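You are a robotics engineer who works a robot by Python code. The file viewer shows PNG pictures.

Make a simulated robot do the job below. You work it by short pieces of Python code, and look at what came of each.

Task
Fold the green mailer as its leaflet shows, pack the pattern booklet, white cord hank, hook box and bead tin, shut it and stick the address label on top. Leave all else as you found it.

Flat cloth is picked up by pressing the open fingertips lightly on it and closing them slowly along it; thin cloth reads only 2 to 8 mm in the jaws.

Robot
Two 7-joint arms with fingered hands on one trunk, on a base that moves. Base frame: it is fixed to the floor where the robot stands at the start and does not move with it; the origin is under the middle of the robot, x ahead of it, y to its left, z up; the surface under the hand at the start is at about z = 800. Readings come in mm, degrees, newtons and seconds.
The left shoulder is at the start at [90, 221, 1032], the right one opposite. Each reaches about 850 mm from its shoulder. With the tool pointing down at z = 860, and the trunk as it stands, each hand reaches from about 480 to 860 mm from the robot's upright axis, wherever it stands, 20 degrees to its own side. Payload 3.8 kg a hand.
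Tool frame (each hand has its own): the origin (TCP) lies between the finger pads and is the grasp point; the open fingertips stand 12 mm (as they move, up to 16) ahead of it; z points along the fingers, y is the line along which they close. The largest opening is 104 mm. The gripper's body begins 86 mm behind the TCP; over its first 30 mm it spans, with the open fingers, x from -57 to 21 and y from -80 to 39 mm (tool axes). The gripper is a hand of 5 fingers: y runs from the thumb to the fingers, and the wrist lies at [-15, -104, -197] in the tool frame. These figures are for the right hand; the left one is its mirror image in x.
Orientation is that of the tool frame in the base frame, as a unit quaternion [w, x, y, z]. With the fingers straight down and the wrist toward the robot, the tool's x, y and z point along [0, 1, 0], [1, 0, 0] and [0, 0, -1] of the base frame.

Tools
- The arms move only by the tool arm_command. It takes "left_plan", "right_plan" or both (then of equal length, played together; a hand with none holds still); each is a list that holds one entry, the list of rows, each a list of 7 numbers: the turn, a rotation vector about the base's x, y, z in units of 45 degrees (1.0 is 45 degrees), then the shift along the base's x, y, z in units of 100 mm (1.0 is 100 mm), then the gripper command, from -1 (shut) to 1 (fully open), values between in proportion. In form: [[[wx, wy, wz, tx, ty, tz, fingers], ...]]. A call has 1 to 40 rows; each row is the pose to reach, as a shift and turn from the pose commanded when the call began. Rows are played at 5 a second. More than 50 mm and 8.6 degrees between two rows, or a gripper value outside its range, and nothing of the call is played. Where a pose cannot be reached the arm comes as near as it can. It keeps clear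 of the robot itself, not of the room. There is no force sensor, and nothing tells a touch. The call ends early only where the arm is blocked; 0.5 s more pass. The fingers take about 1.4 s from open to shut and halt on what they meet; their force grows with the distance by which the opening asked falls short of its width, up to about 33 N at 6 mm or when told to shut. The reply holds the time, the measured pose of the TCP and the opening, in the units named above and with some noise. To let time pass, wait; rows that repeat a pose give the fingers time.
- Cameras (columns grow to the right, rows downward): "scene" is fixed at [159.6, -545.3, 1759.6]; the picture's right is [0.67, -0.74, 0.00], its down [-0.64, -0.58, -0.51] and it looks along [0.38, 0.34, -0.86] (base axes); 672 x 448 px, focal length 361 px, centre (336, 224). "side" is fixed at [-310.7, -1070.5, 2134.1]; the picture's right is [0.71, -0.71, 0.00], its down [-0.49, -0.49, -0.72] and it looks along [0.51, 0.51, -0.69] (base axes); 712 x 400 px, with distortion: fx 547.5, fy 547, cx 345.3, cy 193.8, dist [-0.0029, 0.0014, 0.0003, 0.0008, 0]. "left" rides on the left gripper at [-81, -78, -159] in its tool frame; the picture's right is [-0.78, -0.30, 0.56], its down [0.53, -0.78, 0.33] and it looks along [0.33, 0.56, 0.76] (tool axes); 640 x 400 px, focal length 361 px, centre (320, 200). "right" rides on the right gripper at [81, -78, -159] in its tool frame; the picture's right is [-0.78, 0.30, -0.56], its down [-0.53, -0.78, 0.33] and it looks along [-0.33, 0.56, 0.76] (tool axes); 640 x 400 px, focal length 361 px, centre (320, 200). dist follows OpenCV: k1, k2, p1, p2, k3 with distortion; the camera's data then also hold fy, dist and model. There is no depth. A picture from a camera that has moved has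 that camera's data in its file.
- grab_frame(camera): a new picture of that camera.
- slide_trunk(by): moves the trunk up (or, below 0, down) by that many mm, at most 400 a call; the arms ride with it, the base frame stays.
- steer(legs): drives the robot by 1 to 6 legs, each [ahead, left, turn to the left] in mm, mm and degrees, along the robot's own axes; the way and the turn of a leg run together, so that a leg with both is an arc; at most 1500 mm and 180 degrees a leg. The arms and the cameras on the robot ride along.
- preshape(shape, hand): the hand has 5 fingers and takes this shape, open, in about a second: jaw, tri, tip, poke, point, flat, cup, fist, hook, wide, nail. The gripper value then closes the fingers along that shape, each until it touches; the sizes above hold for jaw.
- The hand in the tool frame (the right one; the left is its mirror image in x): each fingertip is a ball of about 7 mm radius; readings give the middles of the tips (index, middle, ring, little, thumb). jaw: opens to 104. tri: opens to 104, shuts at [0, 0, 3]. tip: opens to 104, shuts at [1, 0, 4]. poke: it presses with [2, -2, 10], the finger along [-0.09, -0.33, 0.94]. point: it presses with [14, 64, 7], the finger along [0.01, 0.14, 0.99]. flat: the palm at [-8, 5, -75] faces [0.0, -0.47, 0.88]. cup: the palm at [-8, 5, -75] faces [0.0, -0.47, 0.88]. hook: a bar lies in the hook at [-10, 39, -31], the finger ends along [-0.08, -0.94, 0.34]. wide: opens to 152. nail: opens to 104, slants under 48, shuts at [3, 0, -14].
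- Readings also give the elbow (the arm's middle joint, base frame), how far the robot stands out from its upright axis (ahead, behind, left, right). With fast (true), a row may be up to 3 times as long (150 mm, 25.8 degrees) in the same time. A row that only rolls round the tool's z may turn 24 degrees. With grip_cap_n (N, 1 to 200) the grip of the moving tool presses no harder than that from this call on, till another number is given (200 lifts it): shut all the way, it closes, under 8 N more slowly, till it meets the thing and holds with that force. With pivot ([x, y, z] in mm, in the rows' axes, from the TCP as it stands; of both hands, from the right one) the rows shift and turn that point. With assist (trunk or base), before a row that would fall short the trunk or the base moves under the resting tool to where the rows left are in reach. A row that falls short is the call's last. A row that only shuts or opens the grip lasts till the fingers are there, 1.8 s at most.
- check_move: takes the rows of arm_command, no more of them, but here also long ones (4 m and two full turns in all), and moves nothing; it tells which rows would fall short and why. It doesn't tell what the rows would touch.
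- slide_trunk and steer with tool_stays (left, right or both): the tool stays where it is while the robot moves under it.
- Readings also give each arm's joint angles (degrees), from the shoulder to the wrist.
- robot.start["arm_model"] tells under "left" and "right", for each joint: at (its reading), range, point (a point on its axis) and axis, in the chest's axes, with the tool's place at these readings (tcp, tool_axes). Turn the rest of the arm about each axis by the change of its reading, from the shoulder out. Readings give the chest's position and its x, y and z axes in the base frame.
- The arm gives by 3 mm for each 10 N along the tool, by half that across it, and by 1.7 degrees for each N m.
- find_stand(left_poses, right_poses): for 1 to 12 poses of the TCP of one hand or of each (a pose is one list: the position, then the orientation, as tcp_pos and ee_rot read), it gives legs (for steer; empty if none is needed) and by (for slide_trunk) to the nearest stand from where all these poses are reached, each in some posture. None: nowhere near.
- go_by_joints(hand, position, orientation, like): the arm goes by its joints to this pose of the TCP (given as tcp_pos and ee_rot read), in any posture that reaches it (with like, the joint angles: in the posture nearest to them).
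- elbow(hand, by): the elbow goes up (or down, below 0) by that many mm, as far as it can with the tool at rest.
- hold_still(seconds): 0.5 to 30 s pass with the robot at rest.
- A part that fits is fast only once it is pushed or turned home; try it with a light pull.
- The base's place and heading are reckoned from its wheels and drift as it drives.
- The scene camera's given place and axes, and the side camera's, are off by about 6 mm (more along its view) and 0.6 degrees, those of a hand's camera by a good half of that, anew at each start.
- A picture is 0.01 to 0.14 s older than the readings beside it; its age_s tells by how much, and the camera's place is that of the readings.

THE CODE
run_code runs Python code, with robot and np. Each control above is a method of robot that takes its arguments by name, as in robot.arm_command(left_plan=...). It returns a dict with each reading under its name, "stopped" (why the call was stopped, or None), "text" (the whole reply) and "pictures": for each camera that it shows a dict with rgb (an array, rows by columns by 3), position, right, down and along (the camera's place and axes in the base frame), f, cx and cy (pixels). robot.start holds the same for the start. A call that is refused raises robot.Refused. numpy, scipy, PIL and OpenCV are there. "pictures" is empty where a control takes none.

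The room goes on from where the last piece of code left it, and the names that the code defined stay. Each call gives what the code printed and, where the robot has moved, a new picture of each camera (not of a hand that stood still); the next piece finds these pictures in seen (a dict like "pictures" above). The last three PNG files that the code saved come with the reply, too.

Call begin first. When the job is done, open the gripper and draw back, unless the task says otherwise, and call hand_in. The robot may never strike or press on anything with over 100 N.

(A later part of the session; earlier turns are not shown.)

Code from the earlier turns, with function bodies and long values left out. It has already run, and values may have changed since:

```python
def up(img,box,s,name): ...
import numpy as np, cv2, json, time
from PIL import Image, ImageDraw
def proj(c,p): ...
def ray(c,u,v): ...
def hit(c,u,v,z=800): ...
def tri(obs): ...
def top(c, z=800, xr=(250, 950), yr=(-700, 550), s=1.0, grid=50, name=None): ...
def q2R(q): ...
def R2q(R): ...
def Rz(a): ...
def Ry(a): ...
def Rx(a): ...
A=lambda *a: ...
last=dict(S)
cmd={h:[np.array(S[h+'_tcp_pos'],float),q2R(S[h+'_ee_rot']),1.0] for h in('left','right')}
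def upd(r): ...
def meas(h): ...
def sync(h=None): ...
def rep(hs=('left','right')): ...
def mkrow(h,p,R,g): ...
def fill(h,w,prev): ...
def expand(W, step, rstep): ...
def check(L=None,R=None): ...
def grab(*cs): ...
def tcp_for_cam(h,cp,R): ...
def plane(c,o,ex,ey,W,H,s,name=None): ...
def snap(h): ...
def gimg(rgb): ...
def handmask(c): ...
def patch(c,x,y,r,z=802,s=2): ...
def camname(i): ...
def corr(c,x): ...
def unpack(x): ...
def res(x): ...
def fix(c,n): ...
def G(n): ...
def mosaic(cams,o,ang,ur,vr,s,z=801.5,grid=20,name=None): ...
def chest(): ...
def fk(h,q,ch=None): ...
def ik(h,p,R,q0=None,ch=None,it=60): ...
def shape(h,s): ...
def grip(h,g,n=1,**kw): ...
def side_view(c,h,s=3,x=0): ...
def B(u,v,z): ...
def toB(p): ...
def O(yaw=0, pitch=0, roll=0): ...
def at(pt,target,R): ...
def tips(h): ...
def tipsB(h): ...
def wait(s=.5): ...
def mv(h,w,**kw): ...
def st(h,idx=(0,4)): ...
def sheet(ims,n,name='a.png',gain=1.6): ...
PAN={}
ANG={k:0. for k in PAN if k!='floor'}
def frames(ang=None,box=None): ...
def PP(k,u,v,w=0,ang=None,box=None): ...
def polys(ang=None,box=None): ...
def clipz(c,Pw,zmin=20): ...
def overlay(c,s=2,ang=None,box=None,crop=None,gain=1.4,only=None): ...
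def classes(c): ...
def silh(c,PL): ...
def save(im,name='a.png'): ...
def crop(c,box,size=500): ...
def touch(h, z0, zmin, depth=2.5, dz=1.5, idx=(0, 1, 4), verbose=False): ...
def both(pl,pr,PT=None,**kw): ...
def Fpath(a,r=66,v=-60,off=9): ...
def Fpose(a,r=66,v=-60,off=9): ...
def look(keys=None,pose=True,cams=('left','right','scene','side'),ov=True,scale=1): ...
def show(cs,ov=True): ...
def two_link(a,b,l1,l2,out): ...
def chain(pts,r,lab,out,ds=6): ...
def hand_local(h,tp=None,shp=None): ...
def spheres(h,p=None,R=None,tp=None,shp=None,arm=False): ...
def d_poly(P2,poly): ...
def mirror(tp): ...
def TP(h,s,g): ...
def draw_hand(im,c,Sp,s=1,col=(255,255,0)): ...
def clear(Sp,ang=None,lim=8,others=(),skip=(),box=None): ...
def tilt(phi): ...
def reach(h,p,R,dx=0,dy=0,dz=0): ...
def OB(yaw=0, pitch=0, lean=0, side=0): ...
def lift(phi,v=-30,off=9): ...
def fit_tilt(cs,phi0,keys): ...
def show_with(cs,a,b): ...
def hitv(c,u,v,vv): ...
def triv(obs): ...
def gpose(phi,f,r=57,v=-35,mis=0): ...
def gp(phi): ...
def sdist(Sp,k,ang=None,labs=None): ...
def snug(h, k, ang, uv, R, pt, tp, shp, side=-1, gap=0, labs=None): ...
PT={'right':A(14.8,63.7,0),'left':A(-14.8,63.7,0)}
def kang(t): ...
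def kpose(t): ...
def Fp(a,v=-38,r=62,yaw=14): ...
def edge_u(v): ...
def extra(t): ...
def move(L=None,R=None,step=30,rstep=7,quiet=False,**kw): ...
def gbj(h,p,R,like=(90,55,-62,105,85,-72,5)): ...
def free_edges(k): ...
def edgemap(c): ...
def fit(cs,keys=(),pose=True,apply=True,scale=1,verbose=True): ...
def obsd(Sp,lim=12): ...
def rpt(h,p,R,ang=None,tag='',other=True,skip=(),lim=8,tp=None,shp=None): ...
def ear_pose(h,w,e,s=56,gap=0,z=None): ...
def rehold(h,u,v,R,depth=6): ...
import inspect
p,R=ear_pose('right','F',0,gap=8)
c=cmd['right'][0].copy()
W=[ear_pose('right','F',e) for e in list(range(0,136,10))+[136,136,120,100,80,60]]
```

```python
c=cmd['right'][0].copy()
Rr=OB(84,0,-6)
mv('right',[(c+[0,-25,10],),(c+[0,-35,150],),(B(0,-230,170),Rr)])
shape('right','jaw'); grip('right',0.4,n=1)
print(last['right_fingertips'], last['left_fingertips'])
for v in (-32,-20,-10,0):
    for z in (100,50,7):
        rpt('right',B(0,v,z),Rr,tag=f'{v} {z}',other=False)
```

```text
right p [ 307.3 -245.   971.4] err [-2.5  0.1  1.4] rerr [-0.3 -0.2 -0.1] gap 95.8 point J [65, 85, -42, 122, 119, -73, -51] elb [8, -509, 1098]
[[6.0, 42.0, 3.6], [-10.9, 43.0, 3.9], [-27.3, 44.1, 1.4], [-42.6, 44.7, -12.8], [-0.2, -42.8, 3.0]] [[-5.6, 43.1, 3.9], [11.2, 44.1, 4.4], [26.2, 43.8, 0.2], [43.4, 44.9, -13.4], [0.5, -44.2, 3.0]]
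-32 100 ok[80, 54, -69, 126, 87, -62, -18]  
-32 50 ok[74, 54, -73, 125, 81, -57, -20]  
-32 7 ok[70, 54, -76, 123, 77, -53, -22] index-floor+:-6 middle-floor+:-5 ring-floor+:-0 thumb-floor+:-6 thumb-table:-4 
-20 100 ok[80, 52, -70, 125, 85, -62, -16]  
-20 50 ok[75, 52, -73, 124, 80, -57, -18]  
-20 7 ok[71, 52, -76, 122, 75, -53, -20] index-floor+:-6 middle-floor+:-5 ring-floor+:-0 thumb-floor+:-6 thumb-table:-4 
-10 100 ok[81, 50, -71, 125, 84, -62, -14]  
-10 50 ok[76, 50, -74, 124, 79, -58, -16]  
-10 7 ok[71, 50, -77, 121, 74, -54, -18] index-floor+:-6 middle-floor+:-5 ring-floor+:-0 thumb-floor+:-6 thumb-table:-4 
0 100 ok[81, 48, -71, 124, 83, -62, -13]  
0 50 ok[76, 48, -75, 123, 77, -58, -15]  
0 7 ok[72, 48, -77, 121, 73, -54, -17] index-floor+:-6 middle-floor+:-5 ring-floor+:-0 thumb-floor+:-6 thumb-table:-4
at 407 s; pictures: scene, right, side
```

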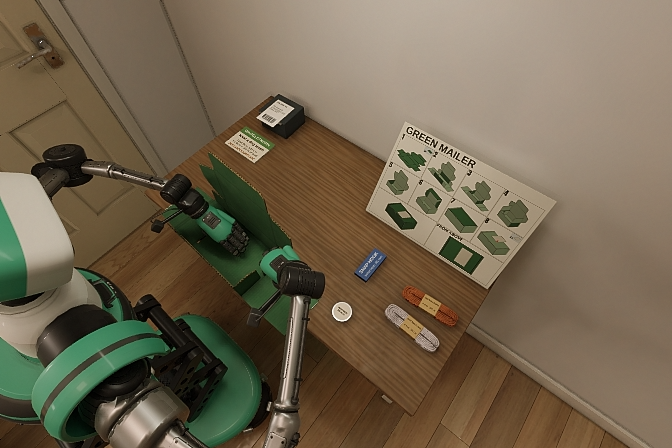

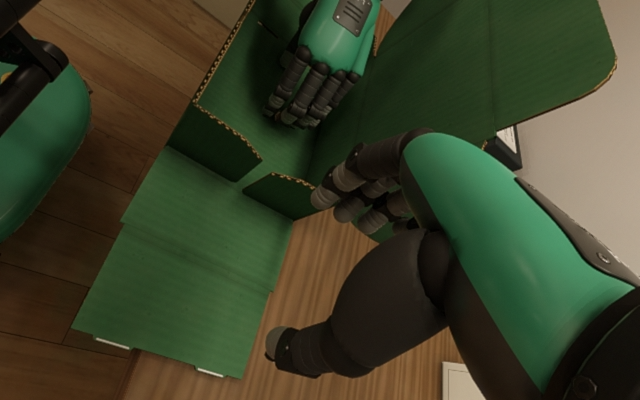

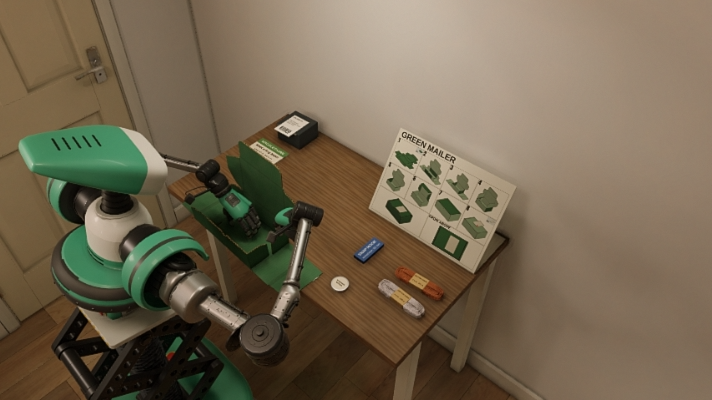

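```python
c=cmd['left'][0].copy()
mv('left',[(c+[0,0,15],),(c+[0,0,130],),(B(-5,250,175),OB(-84,0,-6),1.0)])
shape('left','point')
mv('right',[(B(0,-25,130),),(B(0,-25,14),)])
touch('right',9,2,depth=6)
PT['left']=np.array(last['left_fingertips'][0]); print(PT)
cs=look(['eKR','F','eFR','K'])
for w in 'KF':
  for e in [0,30,60,90,120,136]:
    p,R=ear_pose('left',w,e)
    rpt('left',p,R,{'e'+w+'L':e},tag=f'{w} {e} {toB(p).round()}')
```

```text
left p [308.8 235.6 976.3] err [-1.4  0.7  1.3] rerr [-0.2 -0.1 -0.1] gap 97.3 jaw J [74, 85, -50, 122, 120, -73, -51] elb [21, 509, 1101]
right p [311.9 -40.  814.9] err [-0.2  0.1  0.9] rerr [-0.   0.  -0.1] gap 71.5 jaw J [60, 50, -64, 123, 73, -60, -22] elb [130, -427, 980]
r cmd [  0.  -25.    7.5] err [-2.6  0.9  7.3] rot [-0.3 -0.3 -0.1] gap 74.7 | i [6.0, 42.0, 3.6] B[-3.6 18.3 10.8] | m [-10.9, 43.0, 3.9] B[13.2 17.5 12.4] | t [-1.0, -44.1, 3.3] B[ -5.9 -68.1  11.3]
{'right': array([14.1, 62.2,  0.6]), 'left': array([-13.2,  63.2,  -0.4])}
fit o [313.  -13.7 800. ] a -0.96 {'eKR': 84.3, 'F': 86.2, 'eFR': 119.5, 'K': 89.7}
K 0 [ 98. 231.  -8.] ok[56, 55, -52, 78, 124, -74, -87] index-eKL-:-0 index-oL+:6 index-table:6 
K 30 [ 61. 228.  -5.] ok[48, 67, -51, 94, 130, -60, -84] index-eKL-:-0 
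K 60 [ 29. 210.   1.] ok[44, 77, -55, 108, 135, -44, -81] index-eKL-:-0 
K 90 [ 11. 182.   1.] ok[45, 81, -61, 118, 135, -29, -78] index-eKL-:-0 
K 120 [  8. 151.   2.] ok[50, 81, -69, 125, 118, -18, -58] index-eKL-:-0 
K 136 [ 13. 137.   3.] ok[54, 79, -72, 127, 98, -14, -36] index-eKL-:-0 
F 0 [-79. 232.  -9.] ok[62, 93, -84, 121, 144, -45, -98] index-eFL-:-1 index-oL+:6 
F 30 [-51. 228.  -3.] ok[56, 90, -74, 118, 144, -46, -95] index-eFL-:-0 
F 60 [-29. 210.   5.] ok[49, 85, -65, 117, 140, -45, -89] index-eFL-:-0 
F 90 [-19. 183.   6.] ok[47, 82, -61, 118, 135, -42, -82] index-eFL-:-0 
F 120 [-20. 155.   9.] ok[48, 76, -60, 118, 126, -43, -74] index-eFL-:-0 
F 136 [-26. 141.  10.] ok[49, 75, -61, 120, 123, -44, -71] index-eFL-:-0
at 415 s; pictures: scene, right, left, side, a.png
```

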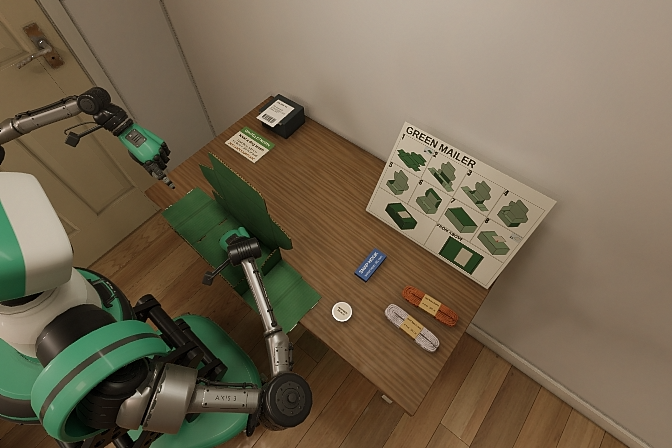

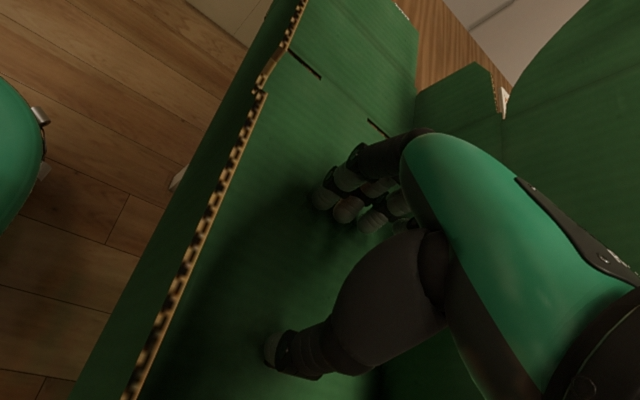

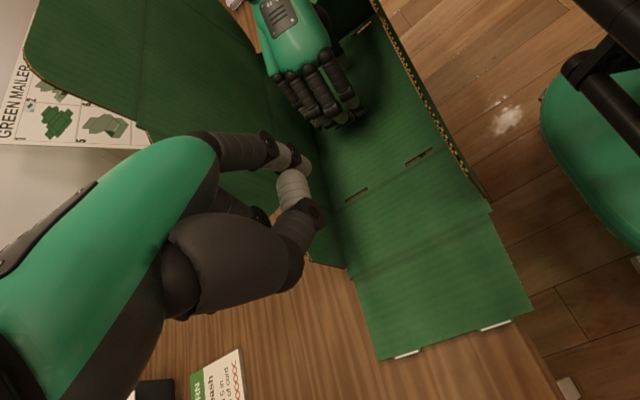

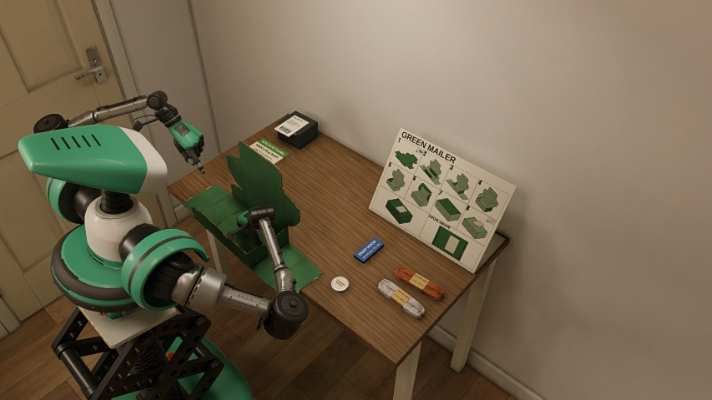

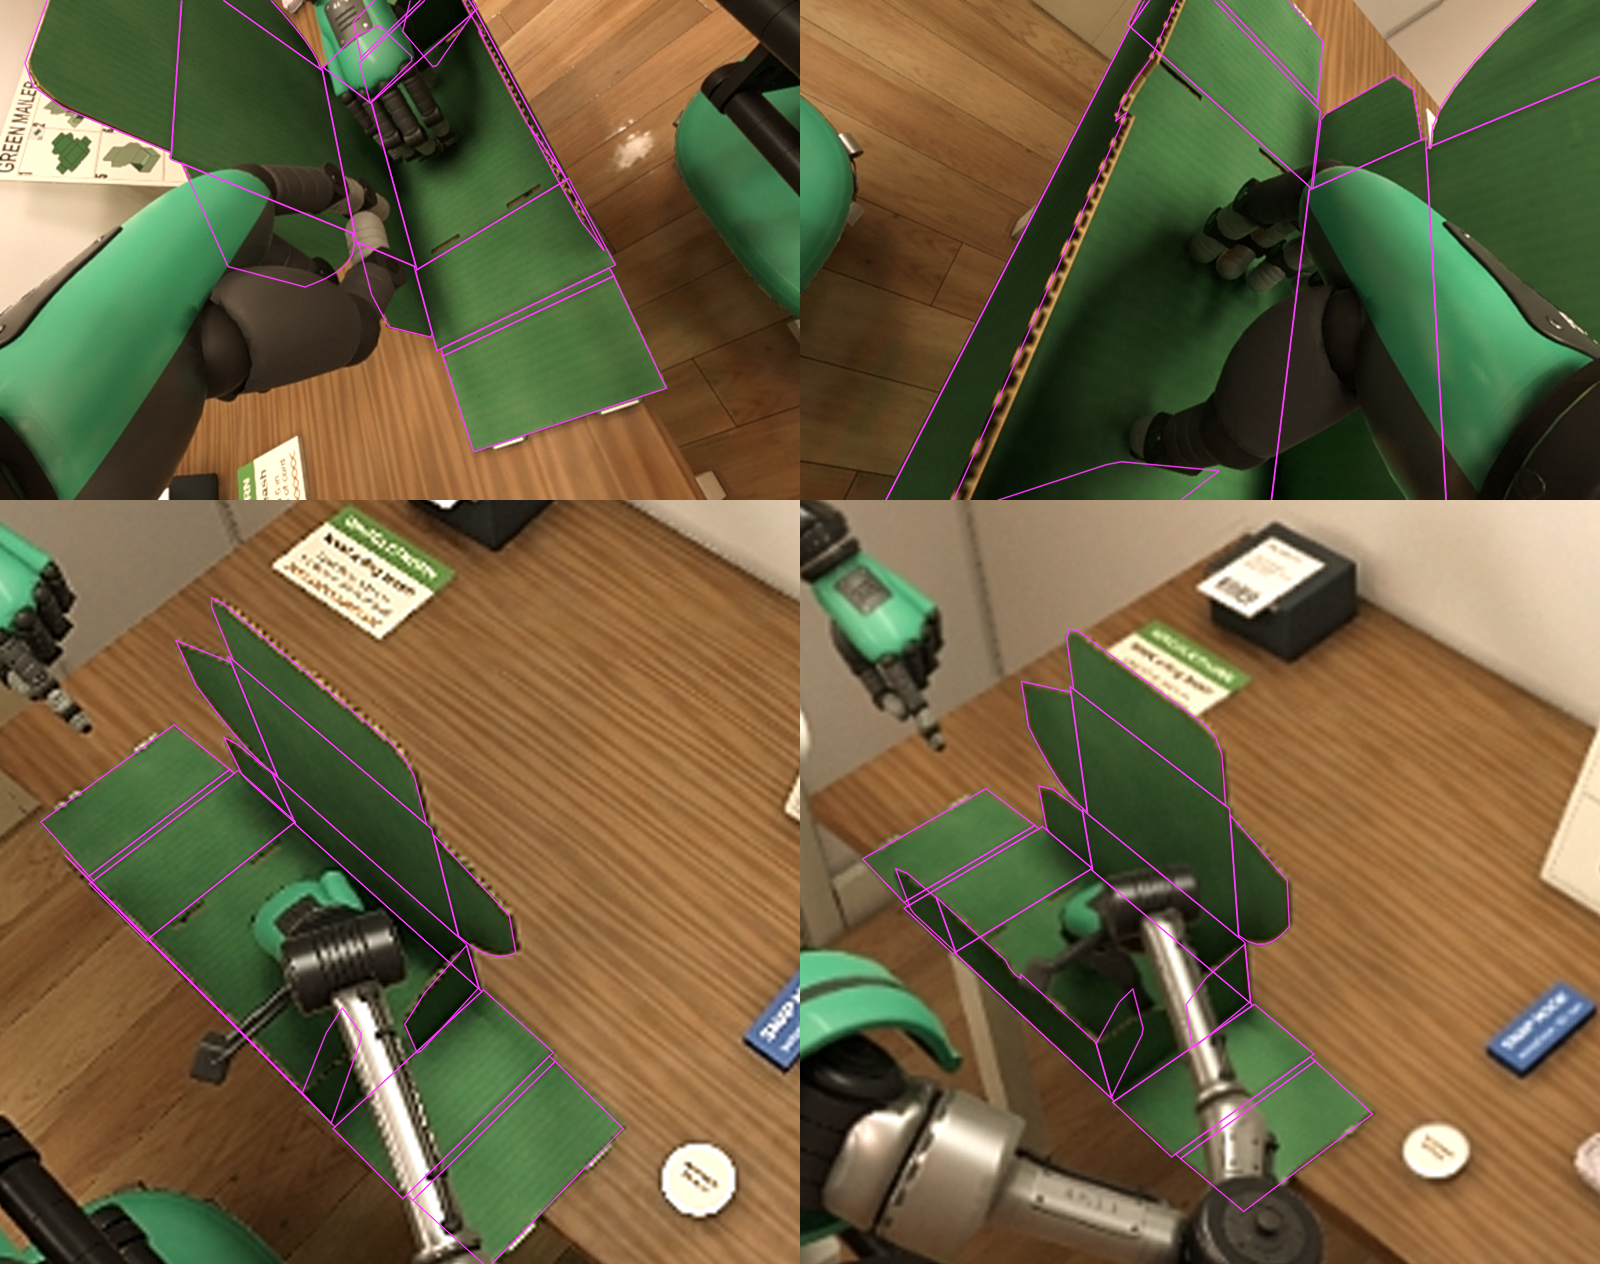

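```python
ANG['eFR']=90.4; ANG['eKR']=86.7
p,R=ear_pose('left','K',0,gap=8)
path=[(B(0,300,160),R),(B(110,300,120),R),(p+[6,45,30],R),(p+[4,10,4],R),(p,R)]
for q,RR in path: rpt('left',q,RR,tag=str(toB(q).round()),lim=15)
mv('left',path)
print(tipsB('left').round())
cs=look(['F','K','eKL'])
```

```text
[ -0. 300. 160.] ok[60, 87, -47, 103, 144, -79, -80]  
[110. 300. 120.] ok[68, 60, -49, 74, 128, -89, -80]  
[111. 276.  22.] ok[60, 56, -51, 72, 126, -81, -89]  
[110. 241.  -4.] ok[58, 54, -52, 74, 124, -76, -88] index-eKL-:12 index-table:10 
[106. 231.  -8.] ok[57, 54, -52, 76, 124, -75, -87] index-eKL-:8 index-oL+:11 index-table:6 
left p [421.9 218.1 793.5] err [-0.7  2.8  1.6] rerr [ 0.3 -0.2 -0.2] gap 0.0 point J [62, 56, -60, 76, 128, -72, -89] elb [124, 451, 1001]
[[ 92. 176.  14.]
 [115. 260.  46.]
 [130. 263.  49.]
 [142. 265.  53.]
 [ 87. 214.  29.]]
fit o [312.3 -14.8 800. ] a -1.24 {'F': 87.0, 'K': 89.7, 'eKL': 0.2}
at 419 s; pictures: scene, right, left, side, a.png
```

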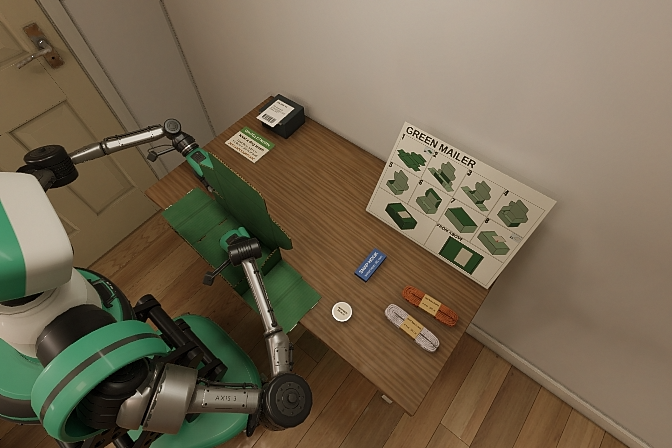

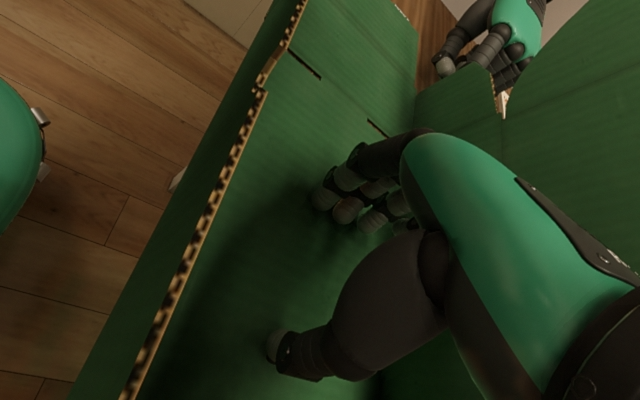

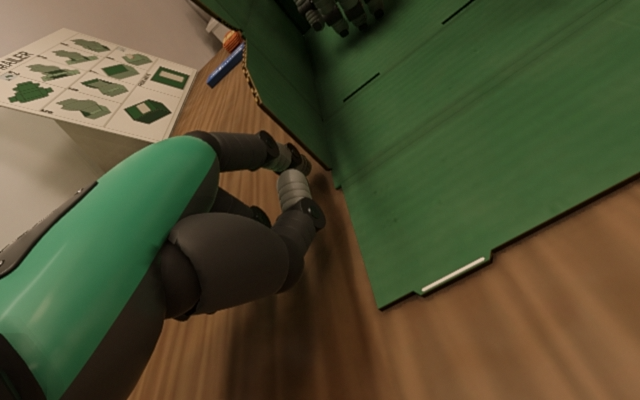

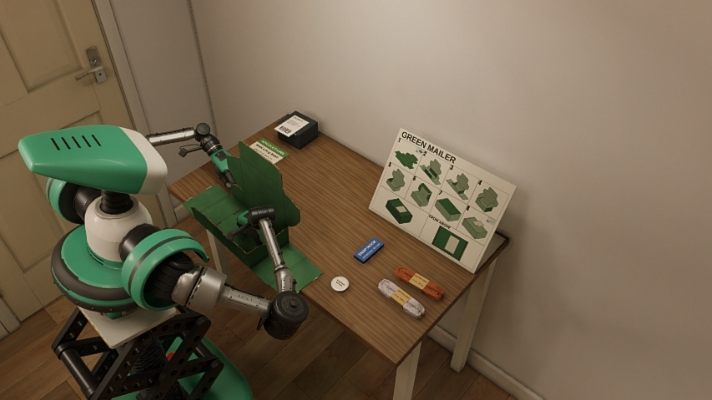

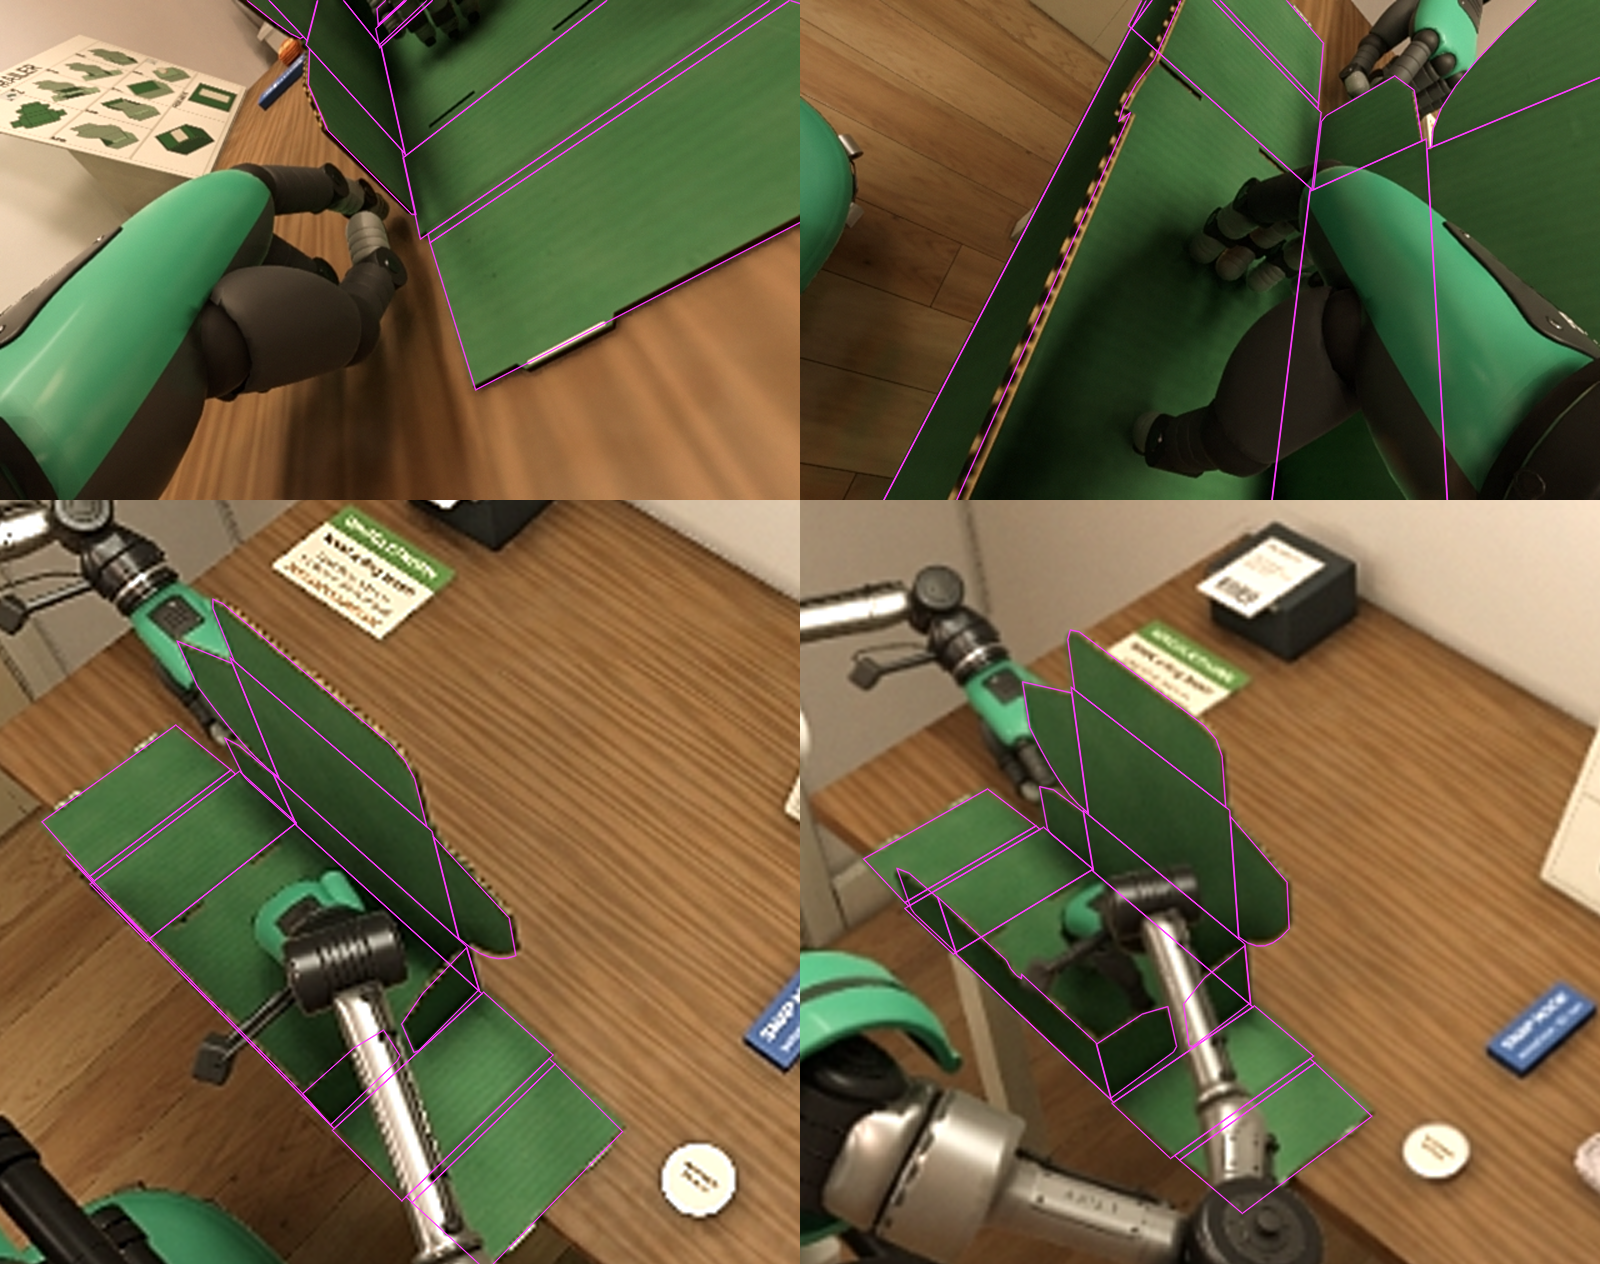

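```python
W=[ear_pose('left','K',e) for e in list(range(0,135,10))+[135,135,120,100,80,60]]
mv('left',W)
ANG['eKL']=86
cs=look(['F','K','eKL'])
```

```text
left p [344.7 196.9 801.7] err [-1.1  3.2  1.2] rerr [-0.2  0.1 -0.2] gap 95.9 point J [51, 78, -63, 108, 138, -43, -83] elb [38, 502, 1051]
fit o [312.2 -14.5 800. ] a -1.19 {'F': 87.1, 'K': 87.9, 'eKL': 88.7}
at 424 s; pictures: scene, left, side, a.png
```

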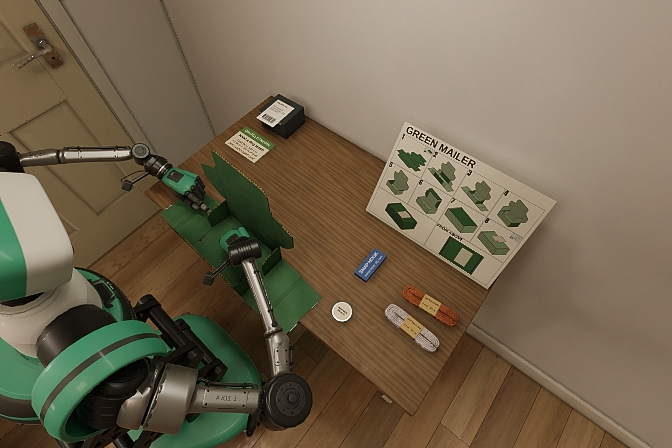

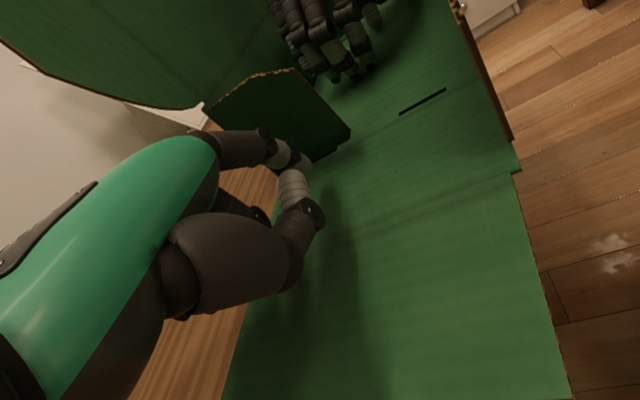

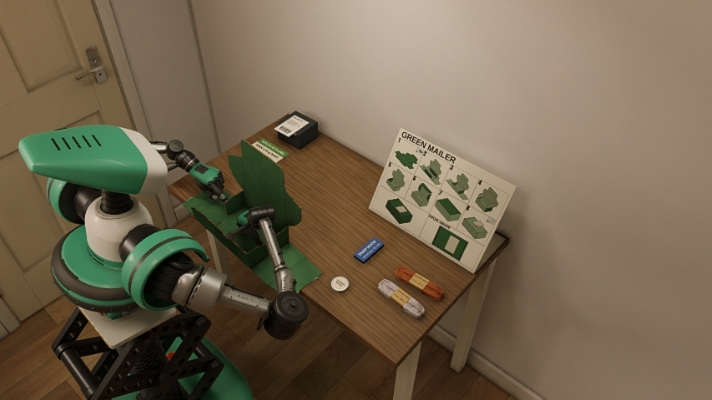

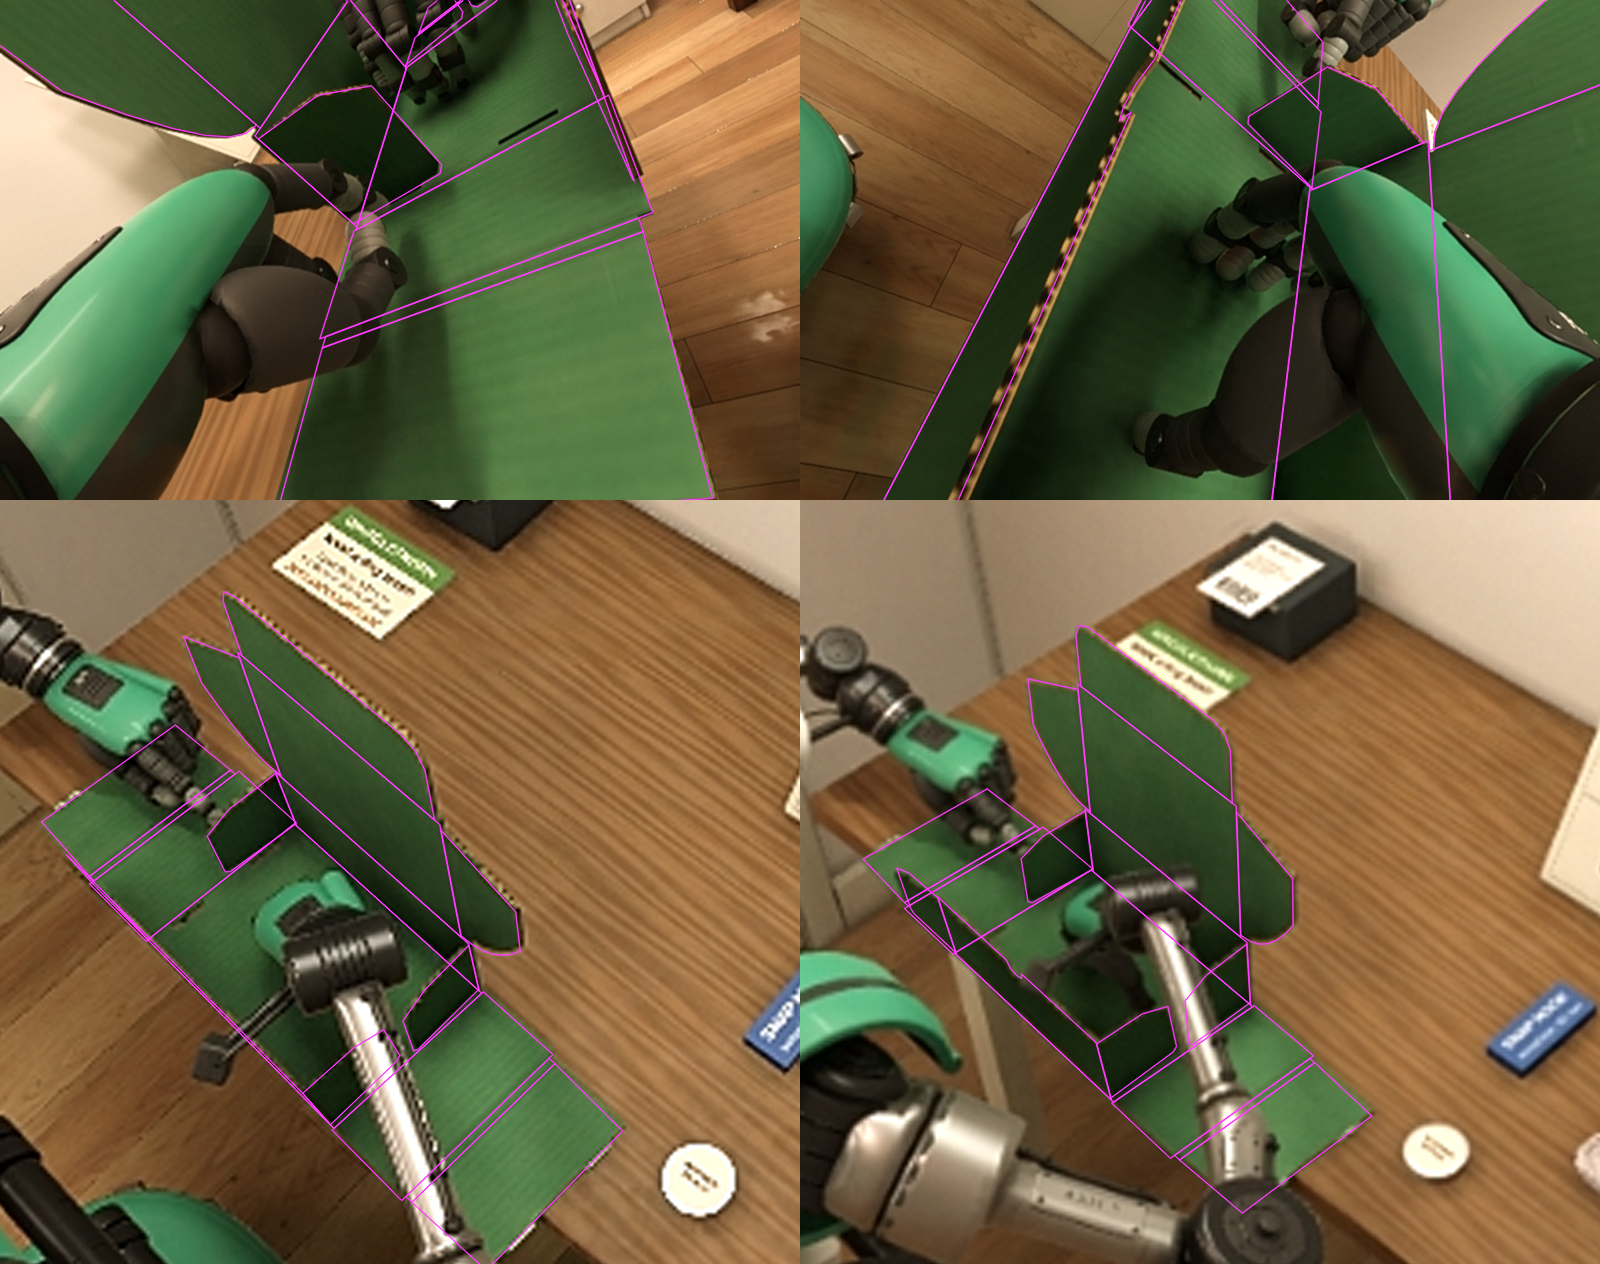

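```python
p,R=ear_pose('left','F',0,gap=8)
c=cmd['left'][0].copy()
mv('left',[(c+[0,25,10],),(c+[0,35,120],),(p+[-8,10,125],R),(p+[-8,0,40],),(p,)])
print(tipsB('left').round())
W=[ear_pose('left','F',e) for e in list(range(0,133,10))+[133,133,120,100,80,60]]
mv('left',W)
ANG['eFL']=86
cs=look(['F','K','eKL','eFL'])
```

```text
left p [231.7 218.3 794.4] err [ 0.8 -0.8  3.2] rerr [ 0.1 -0.2 -0. ] gap 95.9 point J [48, 95, -70, 123, 146, -44, -100] elb [-21, 514, 1108]
[[ -94.  171.   15.]
 [ -78.  258.   47.]
 [ -64.  263.   50.]
 [ -52.  266.   54.]
 [-101.  210.   30.]]
left p [288.9 197.1 807.7] err [0.9 1.4 3.9] rerr [-0.3 -0.2  0. ] gap 95.9 point J [52, 86, -66, 116, 141, -45, -89] elb [14, 510, 1076]
fit o [312.6 -14.5 800. ] a -1.3 {'F': 85.0, 'K': 88.0, 'eKL': 89.7, 'eFL': 89.1}
at 432 s; pictures: scene, left, side, a.png
```

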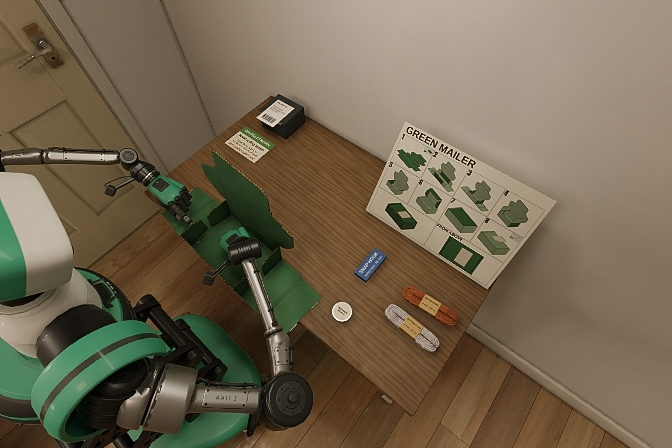

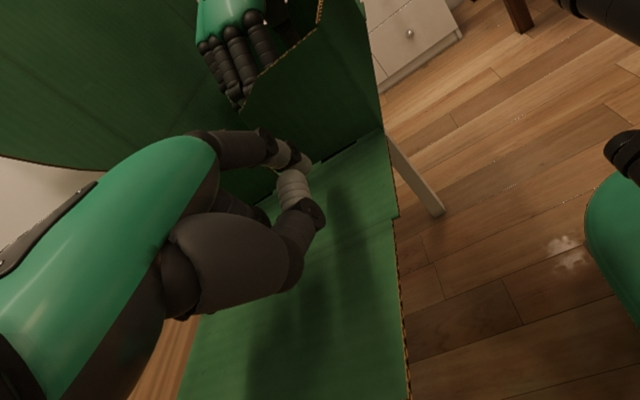

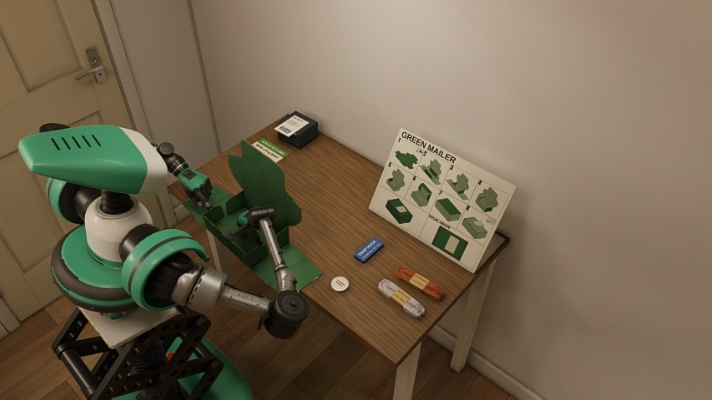

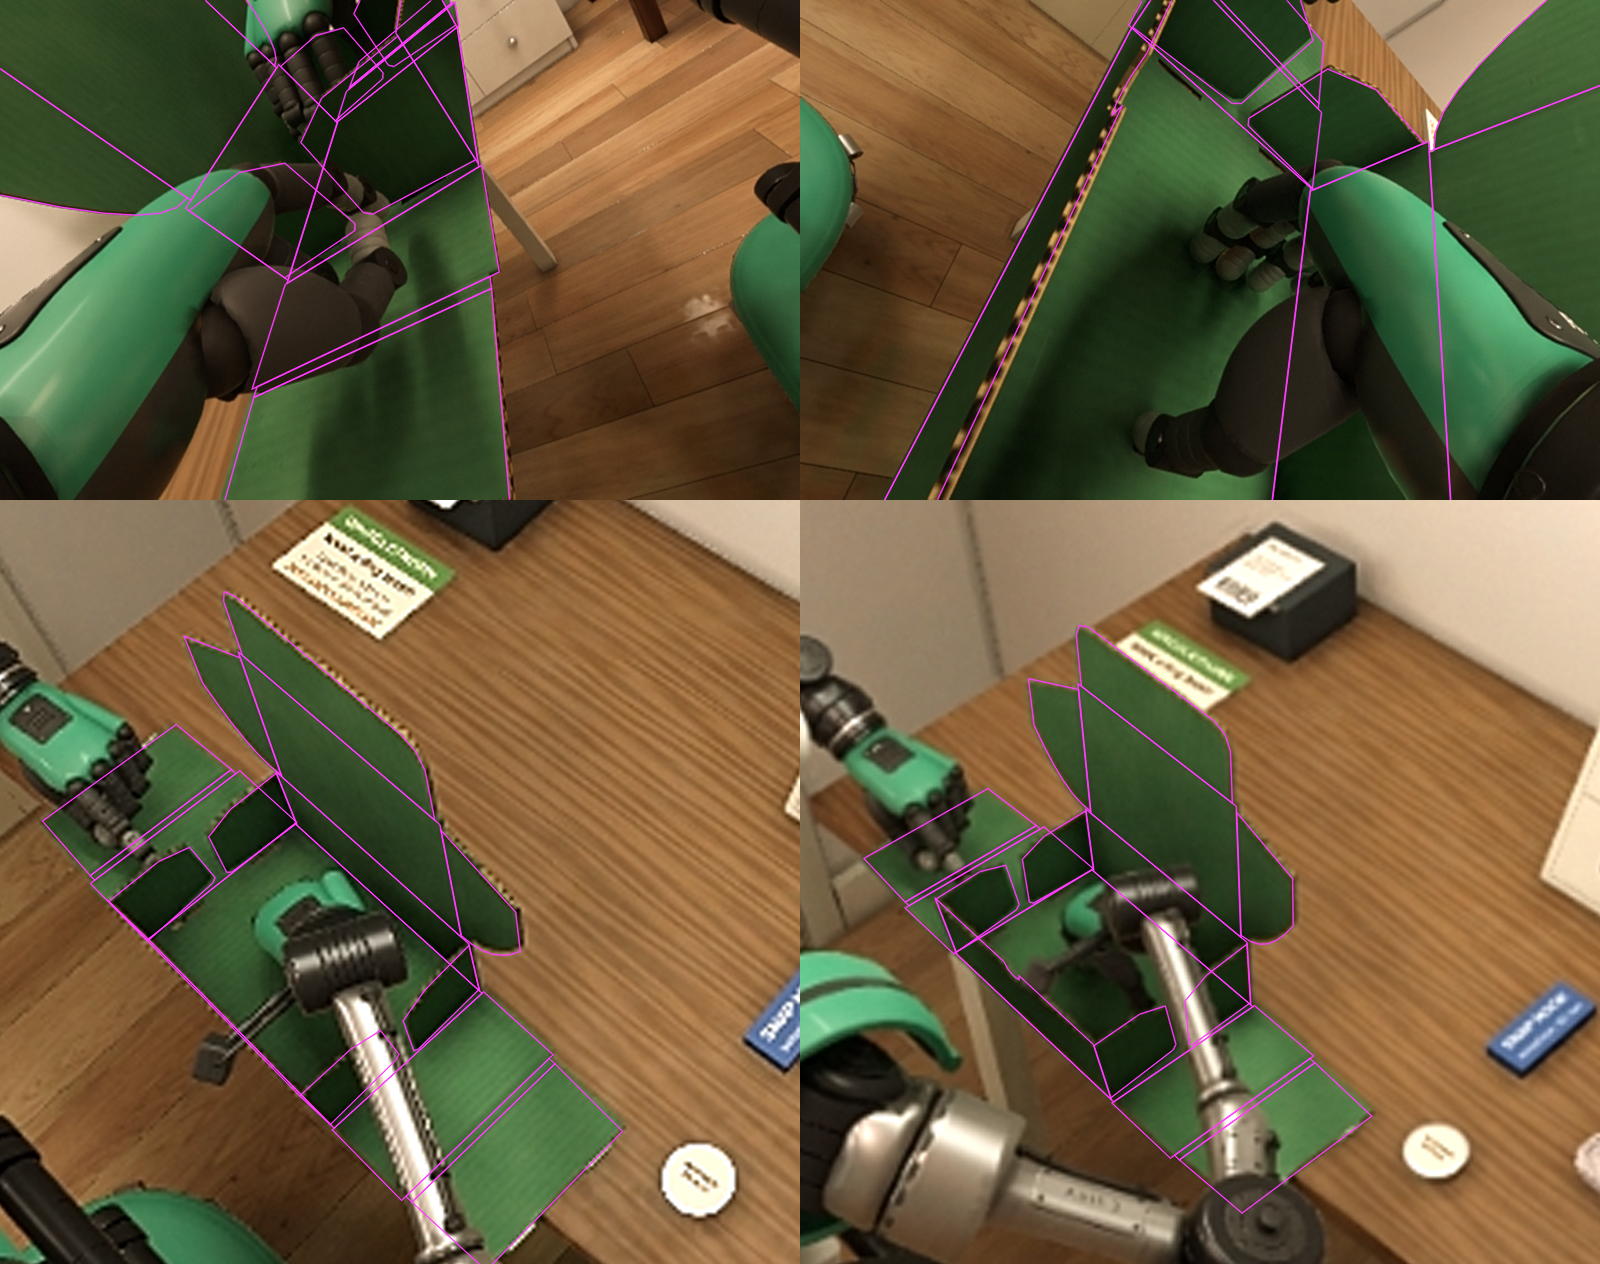

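```python
c=cmd['left'][0].copy()
mv('left',[(c+[0,25,10],),(c+[0,60,130],),(B(-30,300,150),OB(-84,30))])
shape('left','jaw'); grip('left',0.4)
print(last['left_fingertips'])
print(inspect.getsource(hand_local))
print({k:v[3].round(1).tolist() for k,v in PAN.items() if k in('oL','sL','iL','eFL','dL','tuck')})
print([ (v,round(edge_u(v),1)) for v in (-284,-260,-200,0,200,260,284,350)])
from PIL import Image,ImageDraw
def JT(h,g):
    a=np.array(TP(h,'jaw',1),float); b=np.array(TP(h,'jaw',-1),float); return (b+(a-b)*(g+1)/2).tolist()
def xsec(items,vr=(-60,420),zr=(-40,260),s=1.1,axis=1,keys=None):
    ims=[]
    for Sps,ang,tag in items:
        im=Image.new('RGB',(int((vr[1]-vr[0])*s),int((zr[1]-zr[0])*s)),'white'); d=ImageDraw.Draw(im)
        f=lambda b:((b[axis]-vr[0])*s,(zr[1]-b[2])*s)
        d.line([(0,zr[1]*s),(im.size[0],zr[1]*s)],fill='brown')
        for Sp in Sps:
            for q in Sp[::-1]:
                x,y=f(toB(q[:3])); r=q[3]*s; d.ellipse([x-r,y-r,x+r,y+r],outline=['red','orange','gold','gray','blue','black','black','purple','gray'][int(q[4])])
        T=frames(ang)
        for k in (keys or PAN):
            P=[f(toB(T[k][1]+T[k][0]@A(*uv,0))) for uv in PAN[k][3]]; d.line(P+P[:1],fill='green',width=2 if k[0] in 'osi' or axis==0 else 1)
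        d.text((3,3),tag,fill='black'); ims.append(im)
    n=3; W,H=ims[0].size; o=Image.new('RGB',(W*n,H*((len(ims)+n-1)//n)),'white')
    for i,im in enumerate(ims): o.paste(im,((i%n)*W,(i//n)*H))
    o.save('b.png')
def thumb_pose(h,tgt,yaw,pitch,g,**kw):
    R=OB(yaw,pitch,**kw); return at(np.array(JT(h,g)[4]),tgt,R),R,g
it=[]
for yaw,pitch in((-84,35),(-84,45),(-75,45)):
    p,R,g=thumb_pose('left',B(-66,268,-13),yaw,pitch,0.4)
    rpt('left',p,R,tag=f'{yaw} {pitch}',tp=JT('left',g),shp='jaw')
    it.append(([spheres('left',p,R,JT('left',g),'jaw'),spheres('right')],None,f'{yaw} {pitch}'))
xsec(it,vr=(-60,480))
```

```text
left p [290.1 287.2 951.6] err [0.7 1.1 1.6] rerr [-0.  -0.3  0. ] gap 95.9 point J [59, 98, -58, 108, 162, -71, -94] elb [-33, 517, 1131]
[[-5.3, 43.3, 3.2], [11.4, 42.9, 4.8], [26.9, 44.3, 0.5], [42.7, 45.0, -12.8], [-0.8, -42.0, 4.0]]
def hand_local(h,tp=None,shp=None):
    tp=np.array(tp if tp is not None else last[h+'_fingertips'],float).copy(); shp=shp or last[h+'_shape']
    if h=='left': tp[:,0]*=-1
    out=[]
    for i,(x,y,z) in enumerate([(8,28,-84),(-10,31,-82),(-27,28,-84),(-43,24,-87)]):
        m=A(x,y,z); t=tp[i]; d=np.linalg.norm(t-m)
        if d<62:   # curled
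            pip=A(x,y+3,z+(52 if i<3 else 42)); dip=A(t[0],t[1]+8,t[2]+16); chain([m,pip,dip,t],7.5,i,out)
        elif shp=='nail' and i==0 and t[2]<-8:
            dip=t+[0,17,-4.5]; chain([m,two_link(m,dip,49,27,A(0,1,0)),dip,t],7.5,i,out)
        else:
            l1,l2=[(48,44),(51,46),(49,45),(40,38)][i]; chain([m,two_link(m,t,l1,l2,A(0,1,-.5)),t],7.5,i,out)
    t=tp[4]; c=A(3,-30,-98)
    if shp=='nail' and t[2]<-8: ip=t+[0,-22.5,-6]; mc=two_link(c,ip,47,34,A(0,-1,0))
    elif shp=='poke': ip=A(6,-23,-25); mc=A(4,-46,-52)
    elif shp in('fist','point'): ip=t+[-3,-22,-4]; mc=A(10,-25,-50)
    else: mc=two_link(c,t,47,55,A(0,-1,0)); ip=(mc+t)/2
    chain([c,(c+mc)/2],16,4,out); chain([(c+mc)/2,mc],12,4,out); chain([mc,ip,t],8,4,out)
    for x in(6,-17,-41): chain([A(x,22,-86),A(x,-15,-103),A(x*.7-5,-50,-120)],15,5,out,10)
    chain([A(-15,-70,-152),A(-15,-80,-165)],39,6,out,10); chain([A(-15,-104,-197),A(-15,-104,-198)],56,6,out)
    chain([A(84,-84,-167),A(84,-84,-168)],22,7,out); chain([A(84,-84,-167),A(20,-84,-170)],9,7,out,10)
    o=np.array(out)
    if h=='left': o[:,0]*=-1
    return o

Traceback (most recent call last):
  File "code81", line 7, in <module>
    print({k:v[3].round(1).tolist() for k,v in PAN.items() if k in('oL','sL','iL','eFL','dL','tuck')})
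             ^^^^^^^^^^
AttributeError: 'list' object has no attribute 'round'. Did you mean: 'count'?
at 437 s; pictures: scene, left, side
```

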